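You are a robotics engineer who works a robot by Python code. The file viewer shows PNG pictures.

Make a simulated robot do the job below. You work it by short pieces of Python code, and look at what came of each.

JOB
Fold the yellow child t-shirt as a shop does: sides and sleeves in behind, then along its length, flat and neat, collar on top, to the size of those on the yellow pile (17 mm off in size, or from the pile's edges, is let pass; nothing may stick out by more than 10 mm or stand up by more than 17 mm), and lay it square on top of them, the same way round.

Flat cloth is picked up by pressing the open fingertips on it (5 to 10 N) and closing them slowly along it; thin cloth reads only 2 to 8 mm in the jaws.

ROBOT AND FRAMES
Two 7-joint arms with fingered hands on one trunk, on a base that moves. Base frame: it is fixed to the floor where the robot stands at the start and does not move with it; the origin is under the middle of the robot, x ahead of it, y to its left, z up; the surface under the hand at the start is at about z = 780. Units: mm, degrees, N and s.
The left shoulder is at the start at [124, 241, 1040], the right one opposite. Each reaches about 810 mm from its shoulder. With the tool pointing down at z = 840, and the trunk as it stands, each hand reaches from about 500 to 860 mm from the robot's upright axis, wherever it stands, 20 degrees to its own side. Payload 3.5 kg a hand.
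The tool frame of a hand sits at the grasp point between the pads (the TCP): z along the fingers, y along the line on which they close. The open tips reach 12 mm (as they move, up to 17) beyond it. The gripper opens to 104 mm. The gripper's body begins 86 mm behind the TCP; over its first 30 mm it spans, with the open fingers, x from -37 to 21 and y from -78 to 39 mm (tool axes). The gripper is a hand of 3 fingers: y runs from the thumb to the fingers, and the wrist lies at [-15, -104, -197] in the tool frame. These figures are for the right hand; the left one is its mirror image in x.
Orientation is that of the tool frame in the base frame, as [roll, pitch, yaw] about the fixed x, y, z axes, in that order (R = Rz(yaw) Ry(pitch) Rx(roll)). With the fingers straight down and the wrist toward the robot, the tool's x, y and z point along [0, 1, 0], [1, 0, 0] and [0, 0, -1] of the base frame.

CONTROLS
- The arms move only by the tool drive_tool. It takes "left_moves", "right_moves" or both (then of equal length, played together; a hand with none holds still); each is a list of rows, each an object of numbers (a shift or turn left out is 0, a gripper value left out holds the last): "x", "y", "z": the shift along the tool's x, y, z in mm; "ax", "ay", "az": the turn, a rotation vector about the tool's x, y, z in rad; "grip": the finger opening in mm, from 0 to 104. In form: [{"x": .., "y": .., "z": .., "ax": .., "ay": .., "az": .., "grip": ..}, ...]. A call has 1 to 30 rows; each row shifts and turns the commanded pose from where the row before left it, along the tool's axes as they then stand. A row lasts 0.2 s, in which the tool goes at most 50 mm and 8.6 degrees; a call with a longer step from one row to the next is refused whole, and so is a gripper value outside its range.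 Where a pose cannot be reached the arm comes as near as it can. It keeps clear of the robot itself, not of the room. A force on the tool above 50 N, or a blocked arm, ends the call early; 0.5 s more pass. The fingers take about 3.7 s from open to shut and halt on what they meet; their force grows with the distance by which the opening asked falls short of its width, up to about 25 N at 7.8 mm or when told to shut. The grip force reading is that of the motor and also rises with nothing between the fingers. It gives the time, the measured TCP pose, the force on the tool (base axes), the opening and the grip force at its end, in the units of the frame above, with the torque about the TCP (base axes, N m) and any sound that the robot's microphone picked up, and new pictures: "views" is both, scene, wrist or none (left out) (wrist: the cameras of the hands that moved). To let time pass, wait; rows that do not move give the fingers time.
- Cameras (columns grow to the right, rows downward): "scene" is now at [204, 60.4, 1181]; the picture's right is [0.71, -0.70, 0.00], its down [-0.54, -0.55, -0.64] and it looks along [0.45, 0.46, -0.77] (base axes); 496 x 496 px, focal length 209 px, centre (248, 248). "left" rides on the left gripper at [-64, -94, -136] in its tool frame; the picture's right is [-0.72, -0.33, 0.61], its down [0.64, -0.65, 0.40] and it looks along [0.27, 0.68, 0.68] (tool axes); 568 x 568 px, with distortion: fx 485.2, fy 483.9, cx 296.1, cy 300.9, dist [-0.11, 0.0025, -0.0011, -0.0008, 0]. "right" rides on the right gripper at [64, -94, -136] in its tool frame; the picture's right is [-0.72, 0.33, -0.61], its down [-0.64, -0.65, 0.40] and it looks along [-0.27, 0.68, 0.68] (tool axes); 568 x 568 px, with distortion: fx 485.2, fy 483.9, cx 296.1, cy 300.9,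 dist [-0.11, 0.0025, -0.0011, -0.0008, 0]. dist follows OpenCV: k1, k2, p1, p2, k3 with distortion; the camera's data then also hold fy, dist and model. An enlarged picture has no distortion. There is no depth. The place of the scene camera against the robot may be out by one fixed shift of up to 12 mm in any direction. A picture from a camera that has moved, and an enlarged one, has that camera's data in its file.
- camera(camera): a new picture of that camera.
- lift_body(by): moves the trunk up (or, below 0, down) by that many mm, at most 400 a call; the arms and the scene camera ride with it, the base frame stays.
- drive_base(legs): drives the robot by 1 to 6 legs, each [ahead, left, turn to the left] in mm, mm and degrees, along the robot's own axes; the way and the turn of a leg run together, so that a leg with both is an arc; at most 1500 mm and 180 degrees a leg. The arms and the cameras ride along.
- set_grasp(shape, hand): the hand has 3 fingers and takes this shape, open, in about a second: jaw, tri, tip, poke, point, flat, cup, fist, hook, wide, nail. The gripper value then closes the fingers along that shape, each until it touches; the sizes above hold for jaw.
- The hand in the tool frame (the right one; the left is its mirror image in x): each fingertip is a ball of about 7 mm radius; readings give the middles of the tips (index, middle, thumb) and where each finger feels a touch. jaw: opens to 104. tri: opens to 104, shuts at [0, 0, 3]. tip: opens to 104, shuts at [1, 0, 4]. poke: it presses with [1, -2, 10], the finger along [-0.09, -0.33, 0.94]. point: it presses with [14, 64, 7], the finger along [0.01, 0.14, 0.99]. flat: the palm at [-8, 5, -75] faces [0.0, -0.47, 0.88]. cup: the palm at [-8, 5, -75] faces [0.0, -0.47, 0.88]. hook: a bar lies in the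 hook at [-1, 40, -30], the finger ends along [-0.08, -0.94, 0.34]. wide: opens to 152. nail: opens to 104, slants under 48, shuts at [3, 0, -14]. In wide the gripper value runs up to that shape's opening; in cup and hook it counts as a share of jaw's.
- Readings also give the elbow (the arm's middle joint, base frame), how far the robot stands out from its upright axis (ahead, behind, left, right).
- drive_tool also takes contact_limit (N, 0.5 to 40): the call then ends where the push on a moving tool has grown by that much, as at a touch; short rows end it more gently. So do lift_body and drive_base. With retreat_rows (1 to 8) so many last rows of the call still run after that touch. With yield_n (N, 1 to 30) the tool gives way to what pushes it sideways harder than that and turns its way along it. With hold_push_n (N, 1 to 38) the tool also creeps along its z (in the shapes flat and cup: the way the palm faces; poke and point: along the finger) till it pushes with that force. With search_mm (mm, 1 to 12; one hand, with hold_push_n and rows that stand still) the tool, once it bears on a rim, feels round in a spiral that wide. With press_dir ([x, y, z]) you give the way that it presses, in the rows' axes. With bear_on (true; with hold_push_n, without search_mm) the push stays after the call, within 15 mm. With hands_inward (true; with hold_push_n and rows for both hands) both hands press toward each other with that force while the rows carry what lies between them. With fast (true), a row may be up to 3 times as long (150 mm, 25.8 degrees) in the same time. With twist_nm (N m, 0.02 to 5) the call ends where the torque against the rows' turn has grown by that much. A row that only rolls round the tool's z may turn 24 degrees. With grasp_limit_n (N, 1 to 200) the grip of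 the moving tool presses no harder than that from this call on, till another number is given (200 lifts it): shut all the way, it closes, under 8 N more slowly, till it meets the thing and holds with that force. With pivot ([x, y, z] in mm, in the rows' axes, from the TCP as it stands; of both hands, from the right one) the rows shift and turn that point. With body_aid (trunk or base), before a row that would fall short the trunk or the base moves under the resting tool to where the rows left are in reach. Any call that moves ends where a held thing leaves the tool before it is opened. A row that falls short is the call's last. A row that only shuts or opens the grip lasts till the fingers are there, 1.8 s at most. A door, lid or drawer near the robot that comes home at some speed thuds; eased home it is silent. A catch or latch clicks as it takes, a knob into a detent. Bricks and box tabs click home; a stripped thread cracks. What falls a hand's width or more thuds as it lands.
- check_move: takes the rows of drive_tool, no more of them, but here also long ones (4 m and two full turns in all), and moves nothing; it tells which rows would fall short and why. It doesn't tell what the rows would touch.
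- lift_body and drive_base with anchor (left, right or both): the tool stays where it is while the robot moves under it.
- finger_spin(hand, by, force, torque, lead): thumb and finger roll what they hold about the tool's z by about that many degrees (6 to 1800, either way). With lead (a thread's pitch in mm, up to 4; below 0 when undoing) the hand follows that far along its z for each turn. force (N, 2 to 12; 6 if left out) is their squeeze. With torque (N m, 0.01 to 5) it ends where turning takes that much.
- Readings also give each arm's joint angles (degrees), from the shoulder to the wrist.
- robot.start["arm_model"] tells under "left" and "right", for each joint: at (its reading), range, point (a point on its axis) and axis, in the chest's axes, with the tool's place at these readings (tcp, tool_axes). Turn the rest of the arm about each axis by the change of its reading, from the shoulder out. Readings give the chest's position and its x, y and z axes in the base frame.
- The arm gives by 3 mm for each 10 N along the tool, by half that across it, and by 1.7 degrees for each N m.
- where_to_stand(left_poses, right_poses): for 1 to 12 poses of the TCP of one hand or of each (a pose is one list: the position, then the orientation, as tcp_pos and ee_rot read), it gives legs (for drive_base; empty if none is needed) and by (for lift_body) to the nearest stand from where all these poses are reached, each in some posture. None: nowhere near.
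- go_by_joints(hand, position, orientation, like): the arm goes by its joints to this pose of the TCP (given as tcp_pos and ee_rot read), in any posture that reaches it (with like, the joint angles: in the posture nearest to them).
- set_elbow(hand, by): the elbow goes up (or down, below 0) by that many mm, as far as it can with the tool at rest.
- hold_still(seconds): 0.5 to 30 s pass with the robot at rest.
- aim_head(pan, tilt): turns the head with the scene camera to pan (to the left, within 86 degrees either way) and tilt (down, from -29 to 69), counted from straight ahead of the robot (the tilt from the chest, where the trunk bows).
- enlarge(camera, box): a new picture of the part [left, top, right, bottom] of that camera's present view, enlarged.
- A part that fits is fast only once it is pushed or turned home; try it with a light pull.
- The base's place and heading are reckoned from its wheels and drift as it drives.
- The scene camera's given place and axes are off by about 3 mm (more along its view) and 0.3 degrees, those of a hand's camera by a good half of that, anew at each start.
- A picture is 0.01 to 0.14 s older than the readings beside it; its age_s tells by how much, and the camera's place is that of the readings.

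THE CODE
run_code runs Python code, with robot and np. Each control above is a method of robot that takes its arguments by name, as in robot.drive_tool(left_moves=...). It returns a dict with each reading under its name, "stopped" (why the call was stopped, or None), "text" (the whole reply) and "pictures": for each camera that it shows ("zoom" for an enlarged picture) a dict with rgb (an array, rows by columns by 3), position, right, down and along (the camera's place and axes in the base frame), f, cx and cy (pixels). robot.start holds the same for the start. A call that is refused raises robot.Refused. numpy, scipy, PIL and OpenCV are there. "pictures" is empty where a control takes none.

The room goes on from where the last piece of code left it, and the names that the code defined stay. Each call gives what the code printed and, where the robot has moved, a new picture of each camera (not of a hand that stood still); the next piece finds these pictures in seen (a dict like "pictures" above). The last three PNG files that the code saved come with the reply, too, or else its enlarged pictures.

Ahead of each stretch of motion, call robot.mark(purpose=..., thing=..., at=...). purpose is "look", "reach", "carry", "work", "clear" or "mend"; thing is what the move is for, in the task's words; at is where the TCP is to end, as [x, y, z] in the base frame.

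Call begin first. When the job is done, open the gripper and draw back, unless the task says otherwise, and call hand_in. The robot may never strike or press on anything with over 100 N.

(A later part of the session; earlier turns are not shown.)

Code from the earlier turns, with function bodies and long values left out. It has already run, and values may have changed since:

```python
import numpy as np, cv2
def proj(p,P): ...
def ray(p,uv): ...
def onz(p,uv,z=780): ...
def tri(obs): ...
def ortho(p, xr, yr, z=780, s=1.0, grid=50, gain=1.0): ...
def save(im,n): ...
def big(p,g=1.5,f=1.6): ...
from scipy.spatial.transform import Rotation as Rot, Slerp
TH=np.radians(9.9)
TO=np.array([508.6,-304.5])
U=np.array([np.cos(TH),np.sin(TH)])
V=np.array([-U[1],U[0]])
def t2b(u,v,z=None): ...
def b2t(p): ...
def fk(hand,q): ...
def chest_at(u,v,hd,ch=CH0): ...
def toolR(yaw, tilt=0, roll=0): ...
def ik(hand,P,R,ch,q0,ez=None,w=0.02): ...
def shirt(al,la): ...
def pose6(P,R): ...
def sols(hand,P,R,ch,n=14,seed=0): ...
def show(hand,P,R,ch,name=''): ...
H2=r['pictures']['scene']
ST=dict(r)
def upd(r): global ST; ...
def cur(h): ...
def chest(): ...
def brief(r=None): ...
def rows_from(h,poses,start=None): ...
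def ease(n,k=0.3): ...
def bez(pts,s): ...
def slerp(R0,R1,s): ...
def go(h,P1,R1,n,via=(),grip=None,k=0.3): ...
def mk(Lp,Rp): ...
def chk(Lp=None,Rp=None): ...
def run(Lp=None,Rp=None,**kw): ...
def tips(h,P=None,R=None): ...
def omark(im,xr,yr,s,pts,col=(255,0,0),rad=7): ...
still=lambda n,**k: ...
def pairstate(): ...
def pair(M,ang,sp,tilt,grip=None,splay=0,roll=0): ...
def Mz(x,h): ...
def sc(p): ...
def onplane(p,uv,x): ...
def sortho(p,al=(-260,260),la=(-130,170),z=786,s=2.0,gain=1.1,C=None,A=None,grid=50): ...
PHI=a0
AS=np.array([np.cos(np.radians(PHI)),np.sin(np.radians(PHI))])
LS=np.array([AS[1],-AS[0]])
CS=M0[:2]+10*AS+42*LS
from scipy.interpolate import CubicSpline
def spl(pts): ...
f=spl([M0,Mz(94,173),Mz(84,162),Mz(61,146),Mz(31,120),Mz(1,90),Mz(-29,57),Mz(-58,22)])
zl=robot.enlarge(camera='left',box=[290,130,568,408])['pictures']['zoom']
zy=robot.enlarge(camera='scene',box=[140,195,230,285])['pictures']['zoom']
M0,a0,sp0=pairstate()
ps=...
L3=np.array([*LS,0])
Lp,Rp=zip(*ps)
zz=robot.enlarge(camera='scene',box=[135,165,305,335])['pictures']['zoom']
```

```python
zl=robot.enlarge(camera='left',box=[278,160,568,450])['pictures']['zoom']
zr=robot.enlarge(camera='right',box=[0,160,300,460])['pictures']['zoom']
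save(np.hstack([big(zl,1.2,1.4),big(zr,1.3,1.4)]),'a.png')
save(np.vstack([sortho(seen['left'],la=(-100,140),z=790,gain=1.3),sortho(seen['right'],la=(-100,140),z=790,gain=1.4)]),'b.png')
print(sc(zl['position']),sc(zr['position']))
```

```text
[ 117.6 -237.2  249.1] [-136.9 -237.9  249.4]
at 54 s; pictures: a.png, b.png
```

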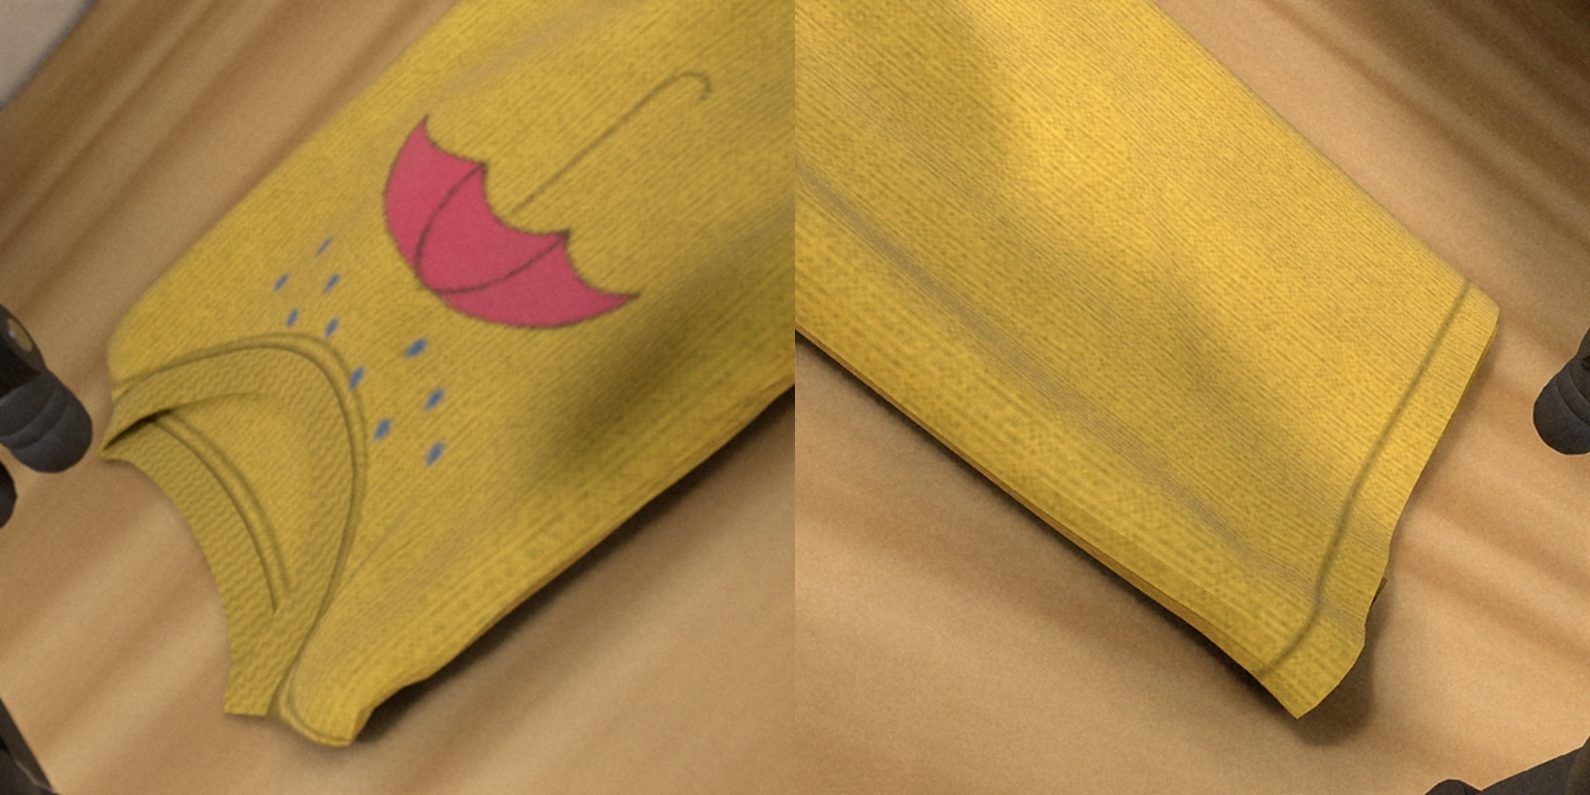

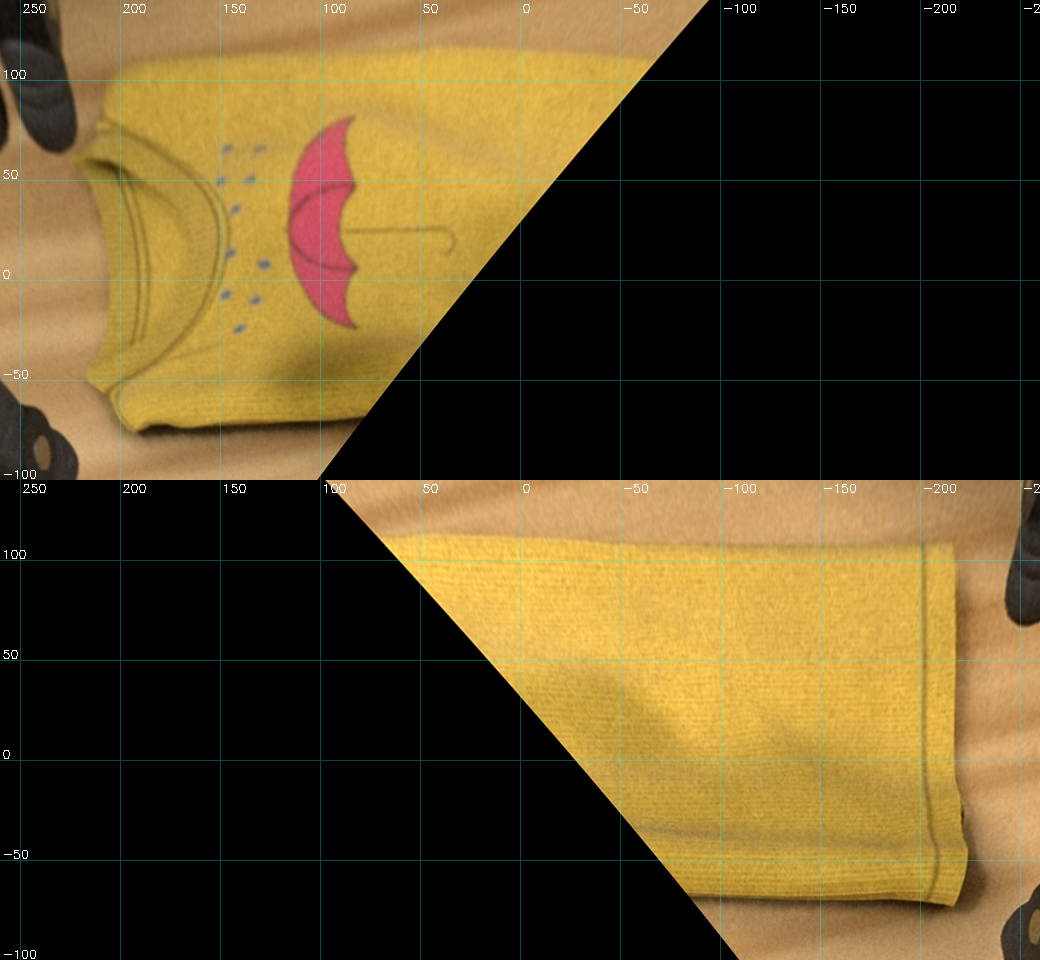

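```python
MID=CS-8*AS+17.5*LS; print(b2t(MID),PHI-9.9)
R00=toolR(0)
def duo(M,yaw,sp,tilt,grip=None,splay=10,roll=4):
    Rz=lambda a:Rot.from_euler('z',a,degrees=True).as_matrix()
    B=Rz(yaw)@Rot.from_euler('y',-tilt,degrees=True).as_matrix(); lv=Rz(yaw)[:,1]; M=np.asarray(M,float)
    Rx=lambda a:Rot.from_euler('x',a,degrees=True).as_matrix()
    return (M+lv*sp/2,B@Rz(-splay)@Rx(-roll)@R00,grip),(M-lv*sp/2,B@Rz(splay)@Rx(roll)@R00,grip)
def showpair(pp,ch,name):
    for h,p in zip(('left','right'),pp): show(h,p[0],p[1],ch,name)
ch=chest_at(-270,490,28)
pp=duo([*MID,795],PHI,131,0)
print('cams',pp[0][0]+pp[0][1]@[-64,-94,-136],pp[1][0]+pp[1][1]@[64,-94,-136])
showpair(pp,ch,'pick')
showpair(duo(t2b(340,640,1040),PHI-25,131,15),ch,'up')
ch=chest_at(-240,530,-15)
showpair(duo(t2b(590,272,1045),9.9,131,48),ch,'far')
showpair(duo(t2b(420,272,865),9.9,131,40),ch,'end')
```

```text
[347.9 711.9] 76.28592516570963
cams [693.9 356.7 935.1] [750.4 352.9 935.1]
pick left 900 [  77.  -14.  -58.   71.    6. -113.   91.] err 0 elb [ -3. 796.] 908 wr [216. 643.] 991
pick left 1000 [  99.   -7.  -89.   71.   47. -102.  114.] err 0 elb [ 16. 839.] 1000 wr [216. 643.] 991
pick left 1100 [ 122.  -13. -121.   71.   81.  -79.  125.] err 0 elb [ 19. 810.] 1099 wr [216. 643.] 991
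pick left 1200 [ 132.  -21. -136.   71.   99.  -66.  125.] err 0 elb [ 13. 769.] 1137 wr [216. 644.] 991
pick right 900 [ 77.   1.  -2.  52.  35. -92. -49.] err 0 elb [197. 461.] 914 wr [434. 590.] 991
pick right 1000 [ 98.  25. -81.  52. 105. -60. -37.] err 0 elb [249. 380.] 999 wr [434. 590.] 991
pick right 1100 [ 119.   18. -134.   52.  162.  -44.  -56.] err 0 elb [244. 405.] 1081 wr [434. 590.] 991
pick right 1200 [ 119.   19. -135.   52.  162.  -44.  -56.] err 1 elb [244. 404.] 1081 wr [433. 590.] 991
up left 900 [ 116.  -13.  -67.   76.   37. -113.   81.] err 1 elb [ 20. 812.] 1096 wr [162. 597.] 1203
up left 1000 [ 116.  -13.  -67.   76.   37. -113.   81.] err 1 elb [ 19. 813.] 1096 wr [162. 597.] 1204
up left 1100 [ 117.  -12.  -68.   76.   39. -113.   82.] err 0 elb [ 19. 814.] 1100 wr [162. 597.] 1204
up left 1200 [141.  -9. -97.  76.  74. -91.  96.] err 0 elb [-21. 809.] 1200 wr [162. 597.] 1204
up right 900 [  83.   12.    2.   95.   41. -113.  -10.] err 0 elb [231. 412.] 948 wr [337. 457.] 1204
up right 1000 [ 92.  40. -32.  95.  72. -87.   7.] err 0 elb [248. 286.] 1000 wr [337. 457.] 1204
up right 1100 [123.  55. -82.  95.  95. -59.  10.] err 0 elb [226. 221.] 1100 wr [337. 457.] 1204
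up right 1200 [ 158.   48. -133.   95.  123.  -36.   -0.] err 0 elb [184. 222.] 1199 wr [337. 457.] 1204
far left 900 [ 92. -21. -10.  43. -41. -46.  35.] err 1 elb [181. 549.] 994 wr [379. 384.] 1103
far left 1000 [ 94. -15. -27.  43. -29. -49.  42.] err 0 elb [195. 569.] 1001 wr [379. 384.] 1103
far left 1100 [ 120.   -4. -106.   43.   27.  -50.   82.] err 0 elb [213. 609.] 1099 wr [379. 384.] 1103
far left 1200 [ 132.  -12. -145.   43.   55.  -39.   99.] err 0 elb [185. 582.] 1143 wr [379. 384.] 1103
far right 900 [ 98.  -4.  -1.  31.  37. -34. -38.] err 1 elb [114. 209.] 1023 wr [378. 160.] 1103
far right 1000 [ 99.  -4.  -3.  30.  39. -34. -38.] err 0 elb [114. 208.] 1025 wr [379. 160.] 1103
far right 1100 [ 119.    9. -114.   30.  162.   -8.  -52.] err 0 elb [100. 169.] 1092 wr [379. 160.] 1103
far right 1200 [ 119.    9. -115.   31.  162.   -8.  -51.] err 1 elb [ 99. 168.] 1093 wr [379. 160.] 1103
end left 900 [ 78.   5. -71.  90. -15. -86.  71.] err 0 elb [201. 658.] 900 wr [219. 384.] 952
end left 1000 [100.   7. -98.  90.   7. -87.  95.] err 0 elb [234. 659.] 1000 wr [219. 384.] 952
end left 1100 [ 121.   -2. -125.   90.   28.  -80.  119.] err 0 elb [218. 622.] 1099 wr [219. 384.] 952
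end left 1200 [ 136.  -16. -145.   90.   43.  -67.  138.] err 0 elb [167. 566.] 1159 wr [219. 384.] 952
end right 900 [ 68.  39. -52.  98.  24. -34.  35.] err 0 elb [-30.  44.] 900 wr [219. 160.] 952
end right 1000 [ 97.  46. -93.  98.   4. -28.  80.] err 0 elb [-16.  16.] 999 wr [219. 160.] 952
end right 1100 [ 125.   37. -133.   98.  -20.  -31.  129.] err 0 elb [12. 42.] 1099 wr [219. 160.] 952
end right 1200 [ 131.   31. -145.   98.  -25.  -35.  145.] err 0 elb [25. 64.] 1130 wr [219. 160.] 952
at 54 s; pictures: none, as the robot has not moved
```

```python
def leg_to(u,v,hd):
    x,y,h=ST['robot x, y, heading']; d=t2b(u,v)-[x,y]; th=np.radians(hd+9.9-h)
    a=np.radians(h)+th/2; k=np.sinc(th/2/np.pi)
    return [float((d[0]*np.cos(a)+d[1]*np.sin(a))/k),float((-d[0]*np.sin(a)+d[1]*np.cos(a))/k),float(np.degrees(th))]
lg=leg_to(-275,545,28); print(lg)
robot.mark(purpose='reach',thing='yellow child t-shirt',at=[*map(float,MID),912])
r=upd(robot.drive_base(legs=[lg])); brief(r); print(b2t(r['robot x, y, heading'][:2]),r['stands out'])
zz=robot.enlarge(camera='scene',box=[200,140,420,360])['pictures']['zoom']
save(sortho(zz,z=790),'c.png')
```

```text
[92.64304485650091, -123.44286245882667, 37.9]
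t 56.4 stopped None chest [228.5, 247.0, 1046.6] base [144.7, 183.6, 36.3]
  left [389.0, 839.8, 911.8] [170.0, 0.5, 122.5] F [0.0, 0.1, -0.2] gap 62.8 gf 0.0 q [ 63.  73. -29. 113.  64. -70.  29.] elb [-315. 1110.] 988.0
  right [594.0, 518.8, 911.6] [169.6, 0.0, 122.5] F [0.3, -0.1, 0.0] gap 62.8 gf 0.1 q [117.  14. -92. 109.  53. -95.  98.] elb [227. 478.] 1094.0
[-274.6  543.4] [650.0, 240.0, 600.0, 340.0]
at 56 s; pictures: scene, right, left, c.png
```

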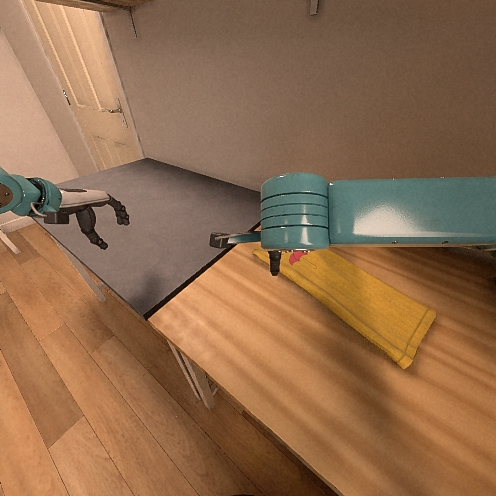

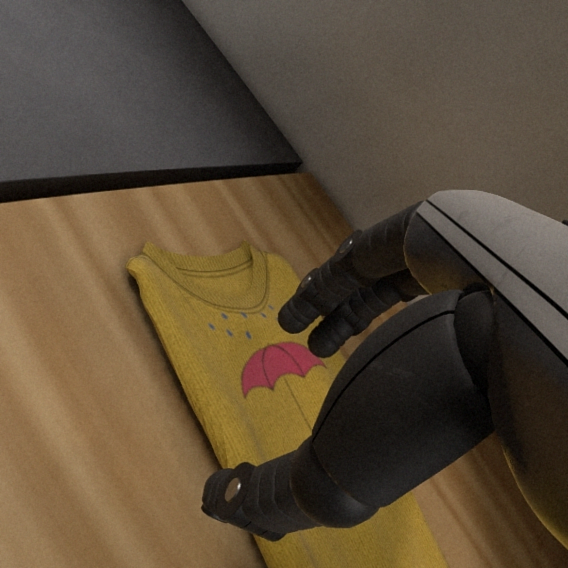

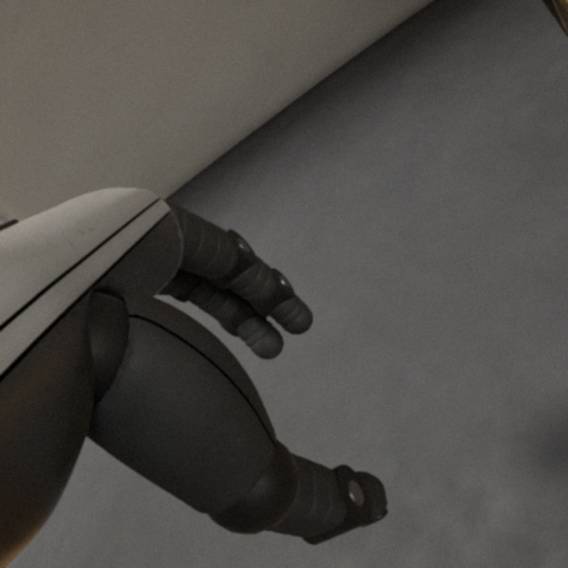

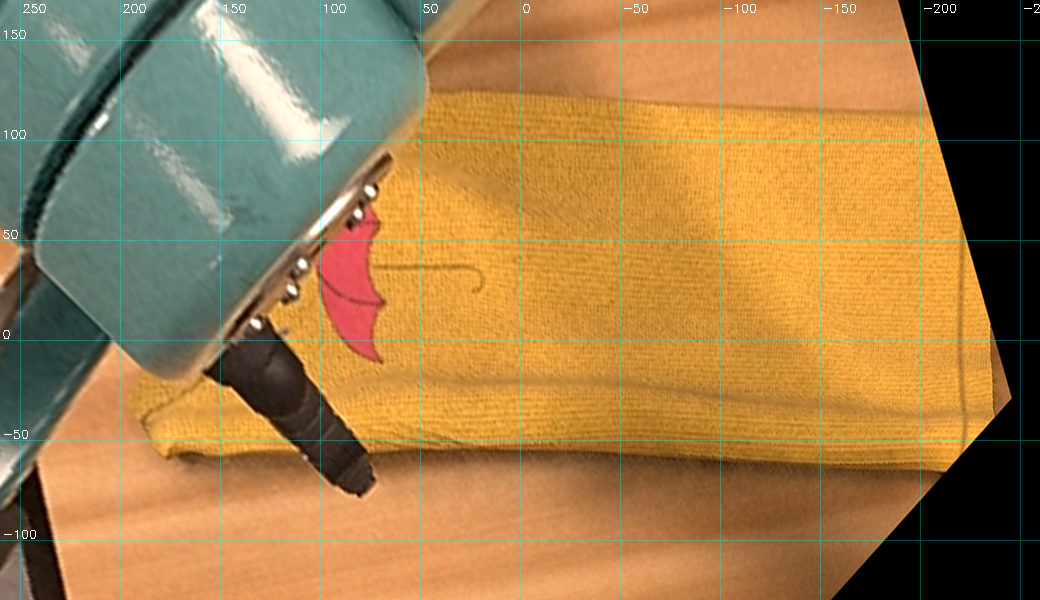

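```python
H3=seen['scene']
zz=robot.enlarge(camera='scene',box=[240,190,450,400])['pictures']['zoom']
zt=robot.enlarge(camera='scene',box=[120,230,385,495])['pictures']['zoom']
save(np.vstack([sortho(zz,la=(-100,150),z=790),sortho(seen['right'],la=(-100,150),z=790,gain=1.5)]),'a.png')
def tortho(p,ur,vr,z=780,s=1.5,gain=1.1,grid=50): return sortho(p,al=vr,la=ur,z=z,s=s,gain=gain,C=TO,A=V,grid=grid)
save(np.vstack([tortho(H2,(-60,140),(450,1100)),tortho(zt,(-60,140),(450,1100))]),'b.png')
```

```text
at 56 s; pictures: a.png, b.png
```

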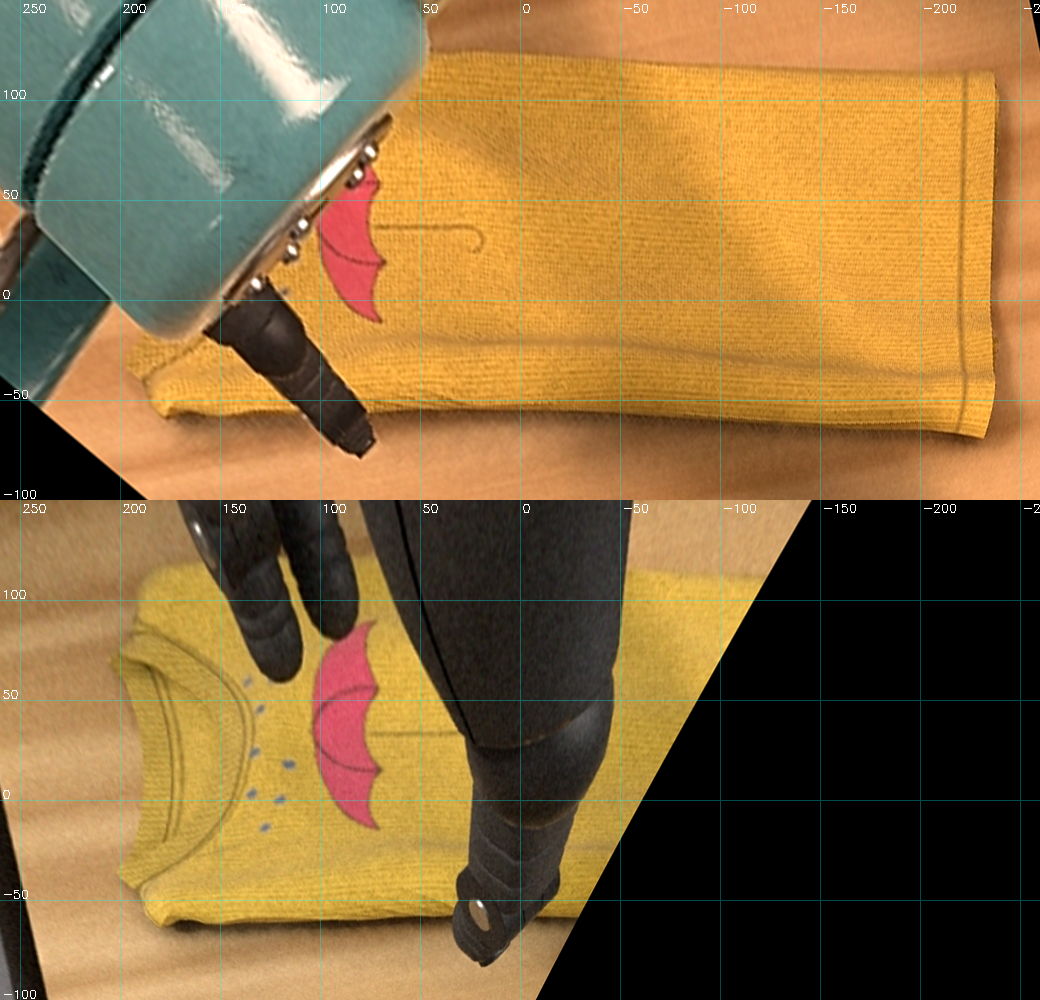

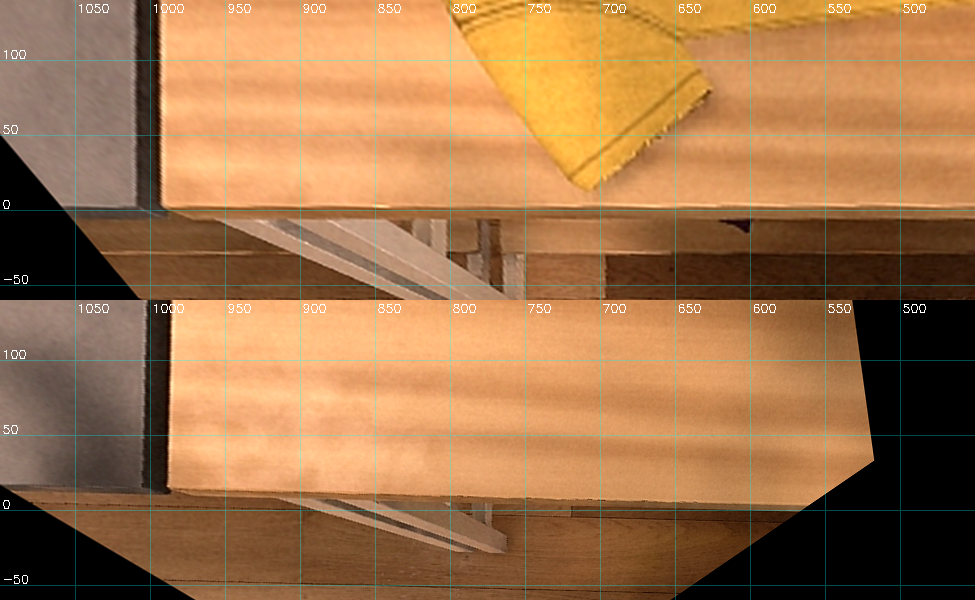

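```python
def reframe(c_old,c_new,dth):
    global CS,AS,LS,PHI,TO,TH,U,V
    R2=Rot.from_euler('z',dth,degrees=True).as_matrix()[:2,:2]
    T=lambda p:c_new+R2@(p-c_old)
    CS=T(CS);AS=R2@AS;LS=R2@LS;PHI+=dth;TO=T(TO);TH+=np.radians(dth);U=R2@U;V=R2@V
reframe(CS.copy(),CS-11*AS+8.5*LS,-1.5)
MID=CS-8*AS+18.5*LS; print(MID,PHI,b2t(ST['robot x, y, heading'][:2]))
def predict(h,poses,ch=None,q=None,every=3):
    ch=ch or chest(); q=np.array(ST[h+'_joint angles']) if q is None else q
    for i,p in enumerate(poses):
        q,e,pts=ik(h,p[0],p[1],ch,q)
        if i%every==every-1 or i==len(poses)-1: print(' ',h,i,q.round(0),'err %.0f'%e,'elb',b2t(pts[3]).round(),round(pts[3][2]))
    return q
pp=duo([*MID,850],PHI,131,0)
Lp=go('left',pp[0][0],pp[0][1],18,via=[pp[0][0]+[-60,60,70]],grip=64); Rp=go('right',pp[1][0],pp[1][1],18,via=[pp[1][0]+[0,0,70]],grip=64)
chk(Lp,Rp); predict('left',Lp);predict('right',Rp)
```

```text
[737.5 444.5] 84.68592516570963 [-275.6  540.1]
left_moves max step 46.3 mm 3.0 deg
right_moves max step 24.9 mm 4.5 deg
every row is in reach
left fingertips at the last pose, as now bent (base frame): [[689.0, 486.0, 846.0], [673.0, 491.0, 845.0], [663.0, 413.0, 847.0]]
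right fingertips at the last pose, as now bent (base frame): [[793.0, 477.0, 847.0], [810.0, 478.0, 845.0], [806.0, 399.0, 847.0]]
  left 2 [ 69.  62. -34. 120.  53. -83.  43.] err 0 elb [-279. 1106.] 966
  left 5 [  80.   37.  -47.  122.   38. -107.   64.] err 0 elb [-147. 1068.] 945
  left 8 [  94.   18.  -68.  110.   39. -113.   88.] err 0 elb [ -56. 1010.] 988
  left 11 [ 100.    1.  -76.   91.   42. -113.  102.] err 0 elb [ -4. 935.] 1012
  left 14 [  99.  -12.  -78.   72.   40. -112.  107.] err 0 elb [ 17. 866.] 1009
  left 17 [  99.  -17.  -78.   63.   40. -110.  109.] err 0 elb [ 21. 839.] 1008
  right 2 [117.  22. -91. 110.  53. -87.  88.] err 0 elb [239. 445.] 1090
  right 5 [115.  35. -90. 107.  59. -70.  64.] err 0 elb [246. 376.] 1078
  right 8 [112.  41. -89.  96.  74. -58.  33.] err 0 elb [245. 344.] 1064
  right 11 [107.  41. -84.  82.  91. -57.   0.] err 0 elb [246. 346.] 1046
  right 14 [103.  37. -80.  67. 103. -63. -25.] err 0 elb [248. 368.] 1030
  right 17 [102.  34. -79.  61. 106. -66. -35.] err 0 elb [248. 382.] 1023
at 56 s; pictures: scene
```

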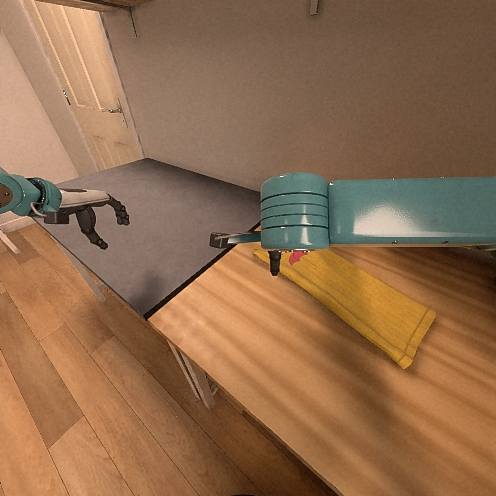

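```python
robot.mark(purpose='reach',thing='yellow child t-shirt',at=[*map(float,pp[0][0])])
r=run(Lp,Rp)
ims=[]
for h in('left','right'):
    im=sortho(seen[h],al=(-100,260),la=(-100,150),z=790,s=2.4,gain=1.4)
    for hh in ('left','right'):
        for p in tips(hh):
            q=sc(p); cv2.circle(im,(int((260-q[0])*2.4),int((150-q[1])*2.4)),17,(255,0,0),1)
    ims.append(im)
save(np.vstack(ims),'a.png')
```

```text
t 60.5 stopped None chest [228.7, 246.8, 1046.6] base [144.9, 183.5, 36.3]
  left [672.5, 450.7, 850.0] [179.9, 3.8, 164.7] F [0.0, 0.7, -0.1] gap 62.8 gf 0.0 q [ 109.  -17.  -91.   63.   57. -103.  115.] elb [ 22. 843.] 1049.0
  right [802.4, 438.8, 850.4] [180.0, -3.8, -175.2] F [0.7, -0.2, 0.1] gap 62.8 gf 0.0 q [103.  34. -81.  61. 107. -65. -35.] elb [249. 381.] 1027.0
at 60 s; pictures: scene, right, left, a.png
```

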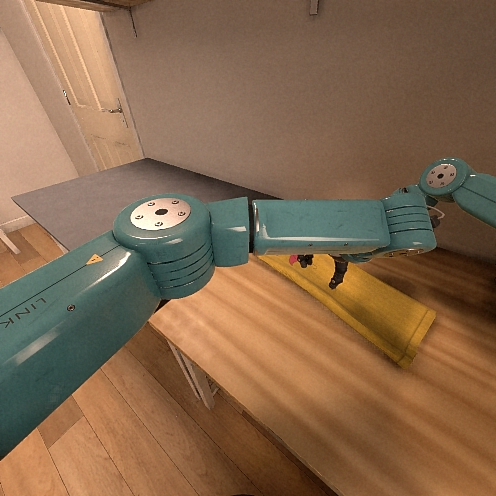

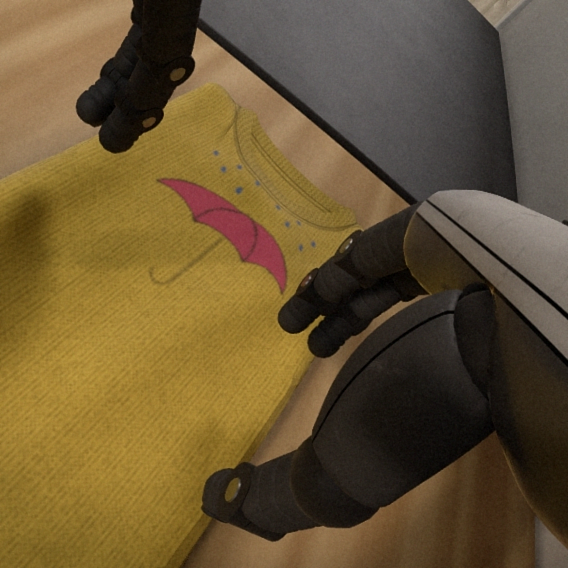

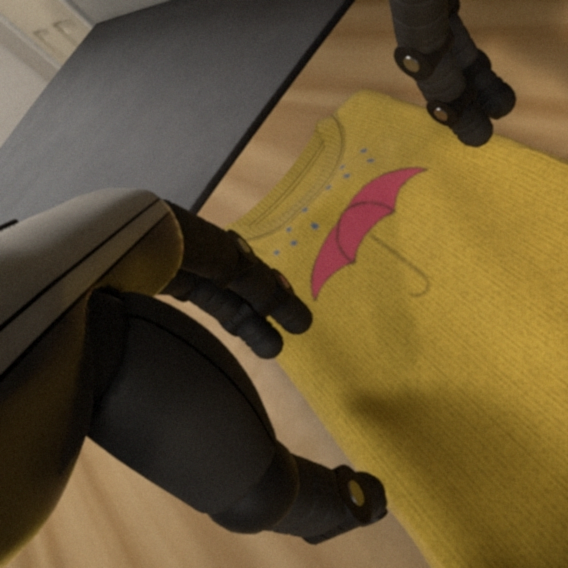

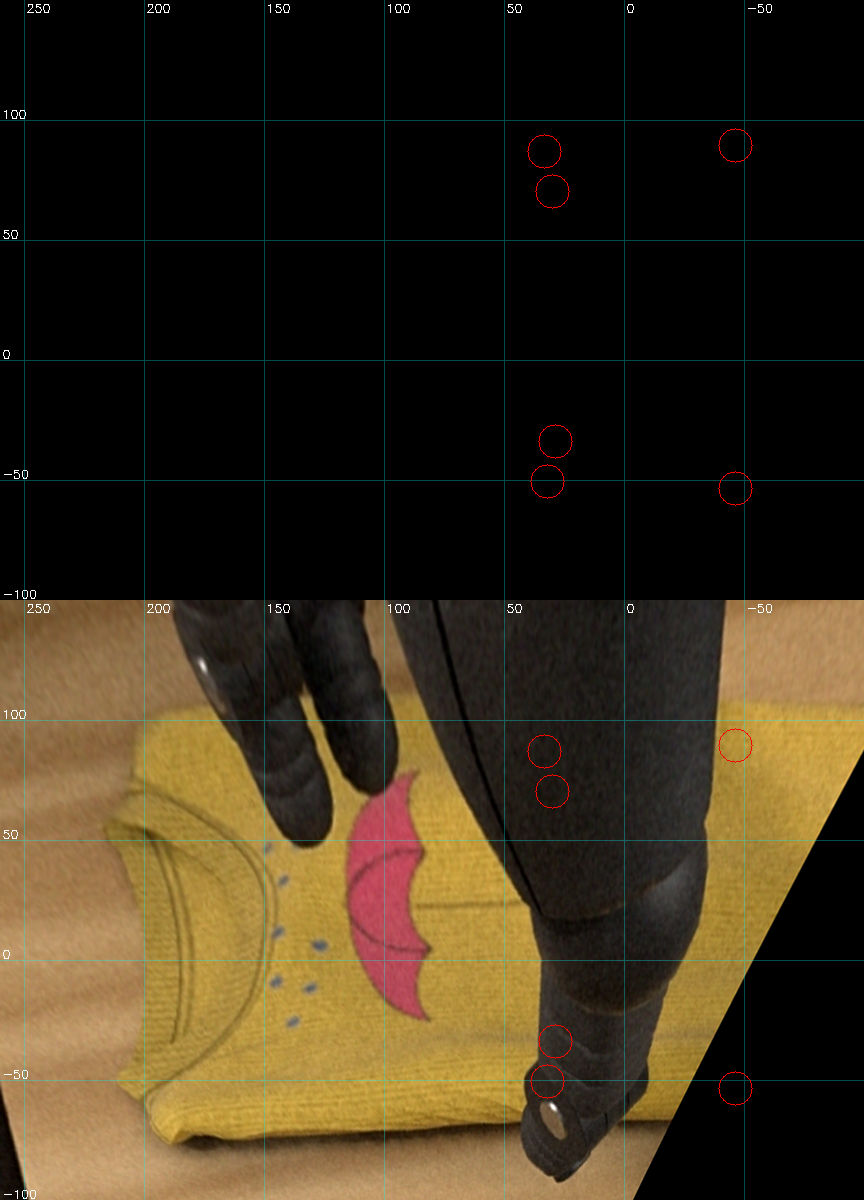

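```python
ims=[]
for h in('left','right'):
    im=sortho(seen[h],al=(-100,260),la=(-100,150),z=790,s=2.4,gain=1.4)
    for hh in ('left','right'):
        for p in tips(hh):
            q=sc(p); cv2.circle(im,(int((260-q[0])*2.4),int((150-q[1])*2.4)),17,(255,0,0),1)
    ims.append(im)
save(np.vstack(ims),'a.png')
for n,a,b in [('umbN',(316,301),(157,181)),('umbF',(428,169),(284,293)),('ribN',(355,262),(196,222)),('ribF',(395,212),(246,263)),('hook',(424,291),(157,283))]:
    X,e=tri([(seen['left'],a),(seen['right'],b)]);print(n,sc(X),np.round(e,1))
zz=robot.enlarge(camera='scene',box=[350,285,450,385])['pictures']['zoom']
save(sortho(zz,al=(-260,-100),la=(-100,150),z=788,s=2.4),'b.png')
```

```text
umbN [ 81.7 -29.3  10.1] [0.5 0.5]
umbF [80.1 65.3 21.6] [0.2 0.2]
ribN [83.   2.1  8.2] [0.3 0.3]
ribF [87.2 38.5  9.5] [0.1 0.1]
hook [39.  15.   1.9] [0.5 0.5]
at 60 s; pictures: a.png, b.png
```

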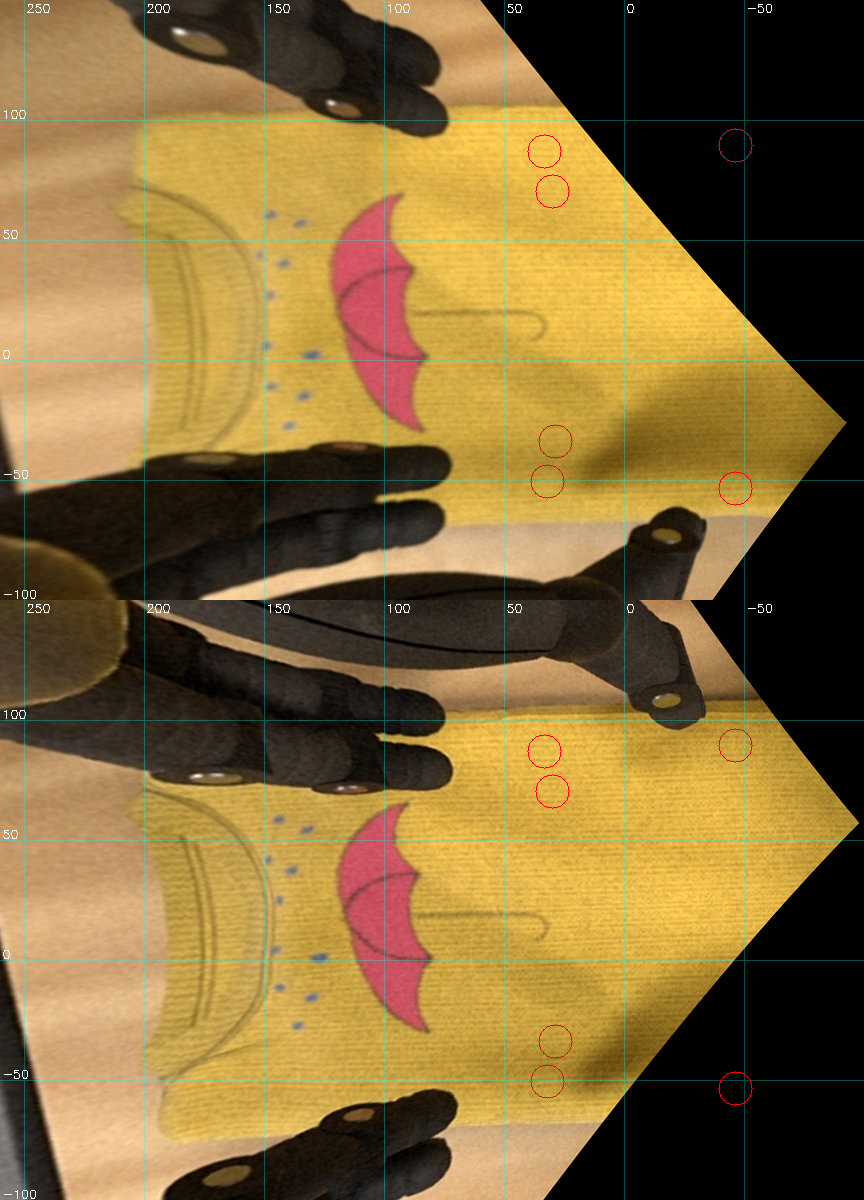

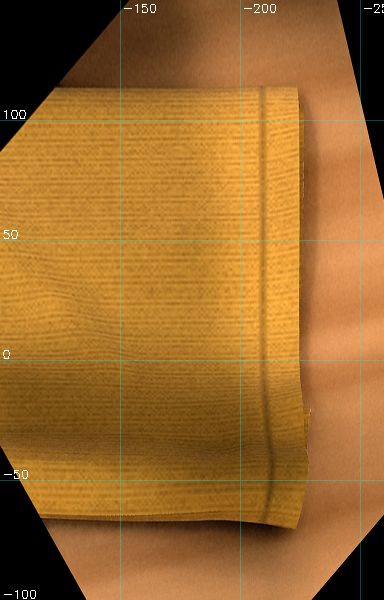

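```python
MID=CS-7*AS+19*LS
pp=duo([*MID,806],PHI,129,0)
robot.mark(purpose='reach',thing='yellow child t-shirt',at=[*map(float,pp[0][0][:2]),797])
r=run(go('left',pp[0][0],pp[0][1],6),go('right',pp[1][0],pp[1][1],6))
r=upd(robot.drive_tool(left_moves=still(8),right_moves=still(8),hold_push_n=8)); brief(r)
assert min(r['left_contact_force'][2],r['right_contact_force'][2])>5
robot.mark(purpose='work',thing='yellow child t-shirt',at=[*map(float,pp[0][0][:2]),797])
gs=list(np.linspace(60,0,16))+[0,0]
rows=[dict(grip=round(float(g),1)) for g in gs]
r=upd(robot.drive_tool(left_moves=rows,right_moves=[dict(w) for w in rows],hold_push_n=8)); brief(r)
print(r['left_fingertips'],r['right_fingertips'])
```

```text
t 62.0 stopped None chest [228.8, 246.7, 1046.6] base [144.9, 183.5, 36.3]
  left [674.3, 451.4, 806.6] [-179.9, 4.2, 164.7] F [0.2, 0.3, 0.4] gap 62.8 gf 0.0 q [ 104.  -17.  -94.   62.   54. -100.  117.] elb [ 22. 842.] 1023.0
  right [802.9, 439.0, 806.2] [179.9, -4.0, -175.3] F [0.1, -0.2, -0.3] gap 62.8 gf 0.1 q [ 98.  34. -80.  60. 106. -62. -38.] elb [247. 382.] 1004.0
t 64.1 stopped None chest [227.8, 246.3, 1046.7] base [144.9, 183.5, 36.3]
  left [674.3, 451.1, 795.9] [179.8, 4.3, 164.7] F [-0.2, 0.5, 6.7] gap 64.0 gf 0.1 q [102. -17. -95.  62.  53. -99. 117.] elb [ 22. 840.] 1016.0
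  right [801.5, 440.3, 794.7] [179.4, -3.7, -175.4] F [1.9, -0.3, 7.6] gap 63.4 gf 0.1 q [ 96.  34. -80.  60. 106. -60. -38.] elb [246. 383.] 997.0
t 73.8 stopped None chest [227.7, 246.4, 1046.7] base [144.9, 183.5, 36.3]
  left [675.4, 451.8, 794.5] [179.8, 4.4, 164.7] F [0.5, 1.4, 8.2] gap 10.4 gf 24.9 q [102. -17. -95.  61.  52. -99. 117.] elb [ 22. 840.] 1015.0
  right [800.8, 440.9, 793.2] [179.4, -3.8, -175.4] F [1.4, 0.3, 8.5] gap 11.4 gf 24.9 q [ 96.  34. -80.  60. 105. -60. -38.] elb [246. 383.] 995.0
[[-6.7, 10.8, 3.1], [10.5, 11.8, 2.4], [-1.2, -7.5, 0.6]] [[8.8, 10.6, 2.7], [-11.3, 11.9, 2.1], [3.5, -7.2, 1.0]]
at 74 s; pictures: scene, right, left
```

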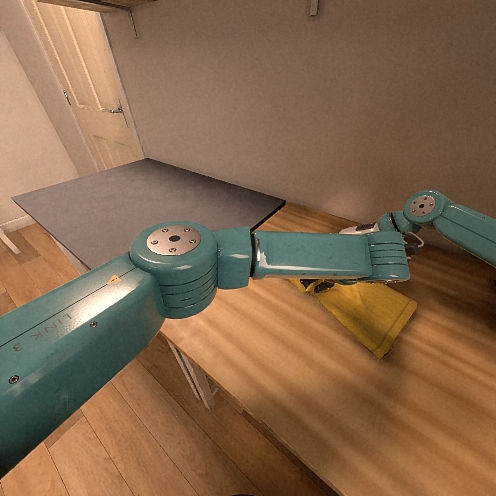

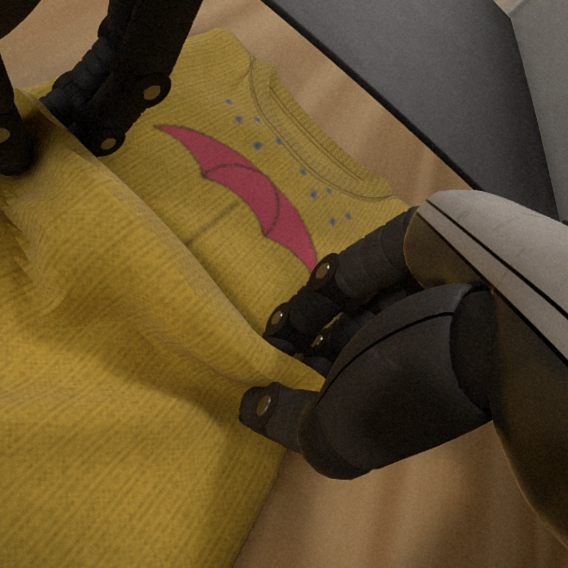

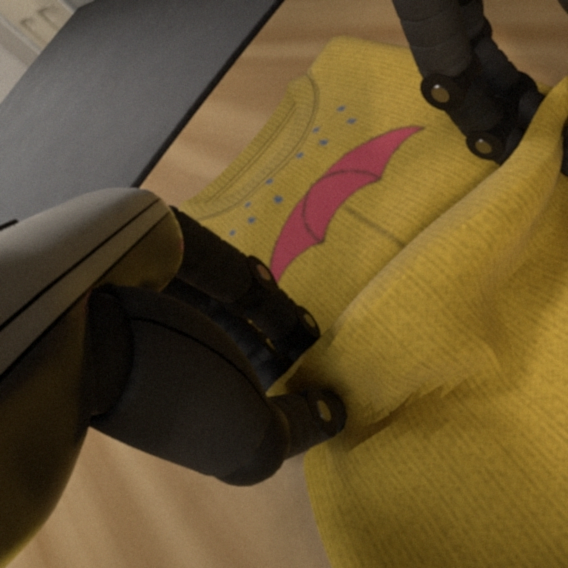

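```python
zz=robot.enlarge(camera='scene',box=[290,240,430,380])['pictures']['zoom']
save(np.vstack([sortho(zz,la=(-100,150),z=788),sortho(seen['right'],la=(-100,150),z=790,gain=1.5)]),'a.png')
for n,a,b in [('ribN',(321,243),(203,177)),('ribF',(380,180),(265,237))]:
    X,e=tri([(seen['left'],a),(seen['right'],b)]);print(n,sc(X),np.round(e,1))
print(sc(cur('left')[0]),sc(cur('right')[0]))
def duostate():
    PL,RL=cur('left');PR,RR=cur('right'); d=(PL-PR)[:2]
    return (PL+PR)/2,np.degrees(np.arctan2(d[1],d[0]))-90,np.linalg.norm(d)
M0,y0,sp0=duostate(); print(M0,y0,sp0)
bx,by,bh=ST['robot x, y, heading']
def rel(a,l,z): 
    c,s=np.cos(np.radians(bh)),np.sin(np.radians(bh)); return np.array([bx+a*c-l*s,by+a*s+l*c,z])
print('rel',Rot.from_euler('z',-bh,degrees=True).apply(M0-[bx,by,0]))
M1=rel(660,20,1085); y1=bh+12
ps=[duo(bez([M0,M0+[0,0,190],M0+[0,0,290],M1],s),y0+(y1-y0)*max(0,(s-0.55)/0.45),sp0+(129-sp0)*s,20*max(0,(s-0.55)/0.45)) for s in ease(24,0.25)]
Lp,Rp=zip(*ps); chk(Lp,Rp); predict('left',Lp,every=4);predict('right',Rp,every=4)
```

```text
ribN [54.5 -1.9  8.1] [0.6 0.6]
ribF [54.5 36.3  9.5] [0.4 0.4]
[ -6.5 -44.   14.5] [-5.7 81.9 13.2]
[738.1 446.4 793.9] 85.0322309091743 125.87283265264192
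rel [ 633.7 -139.3  793.8]
left_moves max step 23.9 mm 4.7 deg
right_moves max step 23.9 mm 4.7 deg
every row is in reach
left fingertips at the last pose, as now bent (base frame): [[631.0, 635.0, 1081.0], [621.0, 649.0, 1082.0], [613.0, 629.0, 1077.0]]
right fingertips at the last pose, as now bent (base frame): [[713.0, 563.0, 1079.0], [730.0, 553.0, 1080.0], [709.0, 545.0, 1075.0]]
  left 3 [ 107.  -17.  -90.   61.   56. -103.  115.] err 0 elb [ 22. 840.] 1044
  left 7 [ 117.  -17.  -84.   59.   60. -108.  108.] err 0 elb [ 17. 837.] 1094
  left 11 [ 125.  -16.  -79.   55.   63. -112.  102.] err 0 elb [  8. 837.] 1133
  left 15 [ 129.   -5.  -79.   68.   62. -109.   90.] err 0 elb [-12. 892.] 1157
  left 19 [128.  13. -79.  87.  58. -98.  77.] err 0 elb [-55. 979.] 1156
  left 23 [126.  25. -78.  95.  56. -89.  68.] err 0 elb [ -91. 1026.] 1141
  right 3 [102.  34. -79.  60. 106. -66. -35.] err 0 elb [248. 385.] 1023
  right 7 [111.  31. -77.  56. 108. -75. -33.] err 0 elb [247. 399.] 1068
  right 11 [119.  24. -77.  45. 109. -82. -33.] err 0 elb [237. 432.] 1109
  right 15 [123.  30. -77.  62. 104. -72. -10.] err 0 elb [237. 400.] 1123
  right 19 [127.  31. -82.  81.  85. -62.  25.] err 0 elb [232. 390.] 1140
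  right 23 [129.  26. -86.  86.  72. -62.  45.] err 0 elb [226. 413.] 1152
at 74 s; pictures: scene, a.png
```

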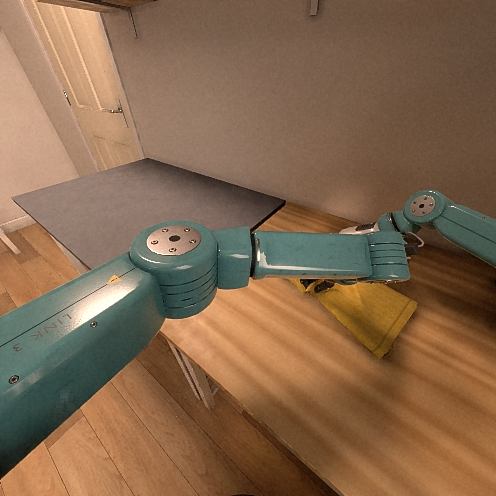

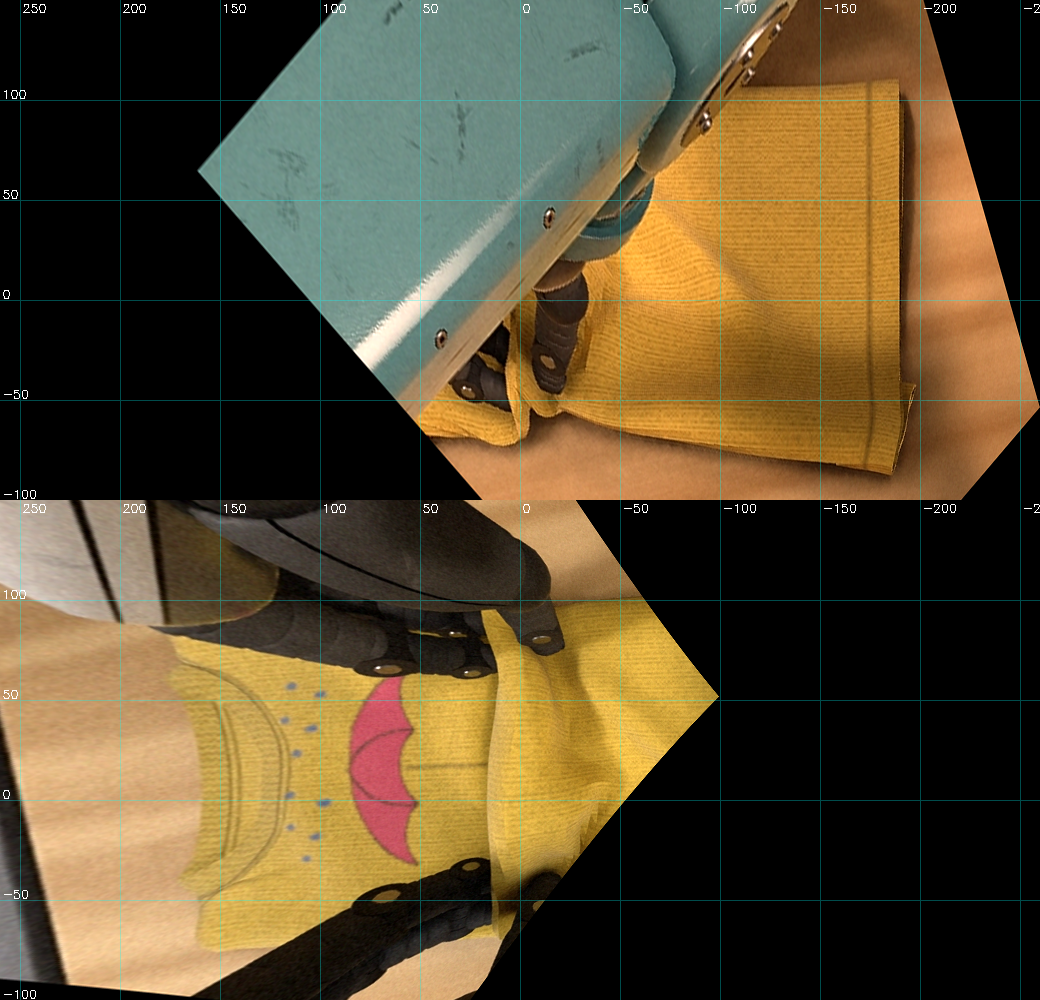

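```python
robot.mark(purpose='carry',thing='yellow child t-shirt',at=[*map(float,Lp[-1][0])])
r=run(Lp,Rp)
print(r['left_fingertips'],r['right_fingertips'])
zz=robot.enlarge(camera='scene',box=[150,120,390,360])['pictures']['zoom']; save(big(zz,1.2,2),'a.png')
```

```text
t 79.2 stopped None chest [228.8, 246.8, 1046.6] base [144.9, 183.5, 36.3]
  left [617.8, 633.6, 1079.9] [160.6, 0.7, 127.8] F [0.4, -1.0, -0.3] gap 8.6 gf 24.7 q [135.  26. -90.  96.  63. -81.  74.] elb [-106. 1022.] 1174.0
  right [714.4, 548.6, 1078.5] [160.9, -0.3, 149.0] F [-0.7, 0.1, -0.3] gap 8.0 gf 25.4 q [130.  26. -88.  86.  73. -61.  46.] elb [226. 414.] 1154.0
[[-5.9, 12.5, 4.7], [11.1, 11.9, 3.3], [-3.3, -5.9, 1.4]] [[2.7, 11.4, 3.1], [-11.7, 11.9, 3.4], [0.4, -6.2, 1.4]]
at 80 s; pictures: scene, right, left, a.png
```

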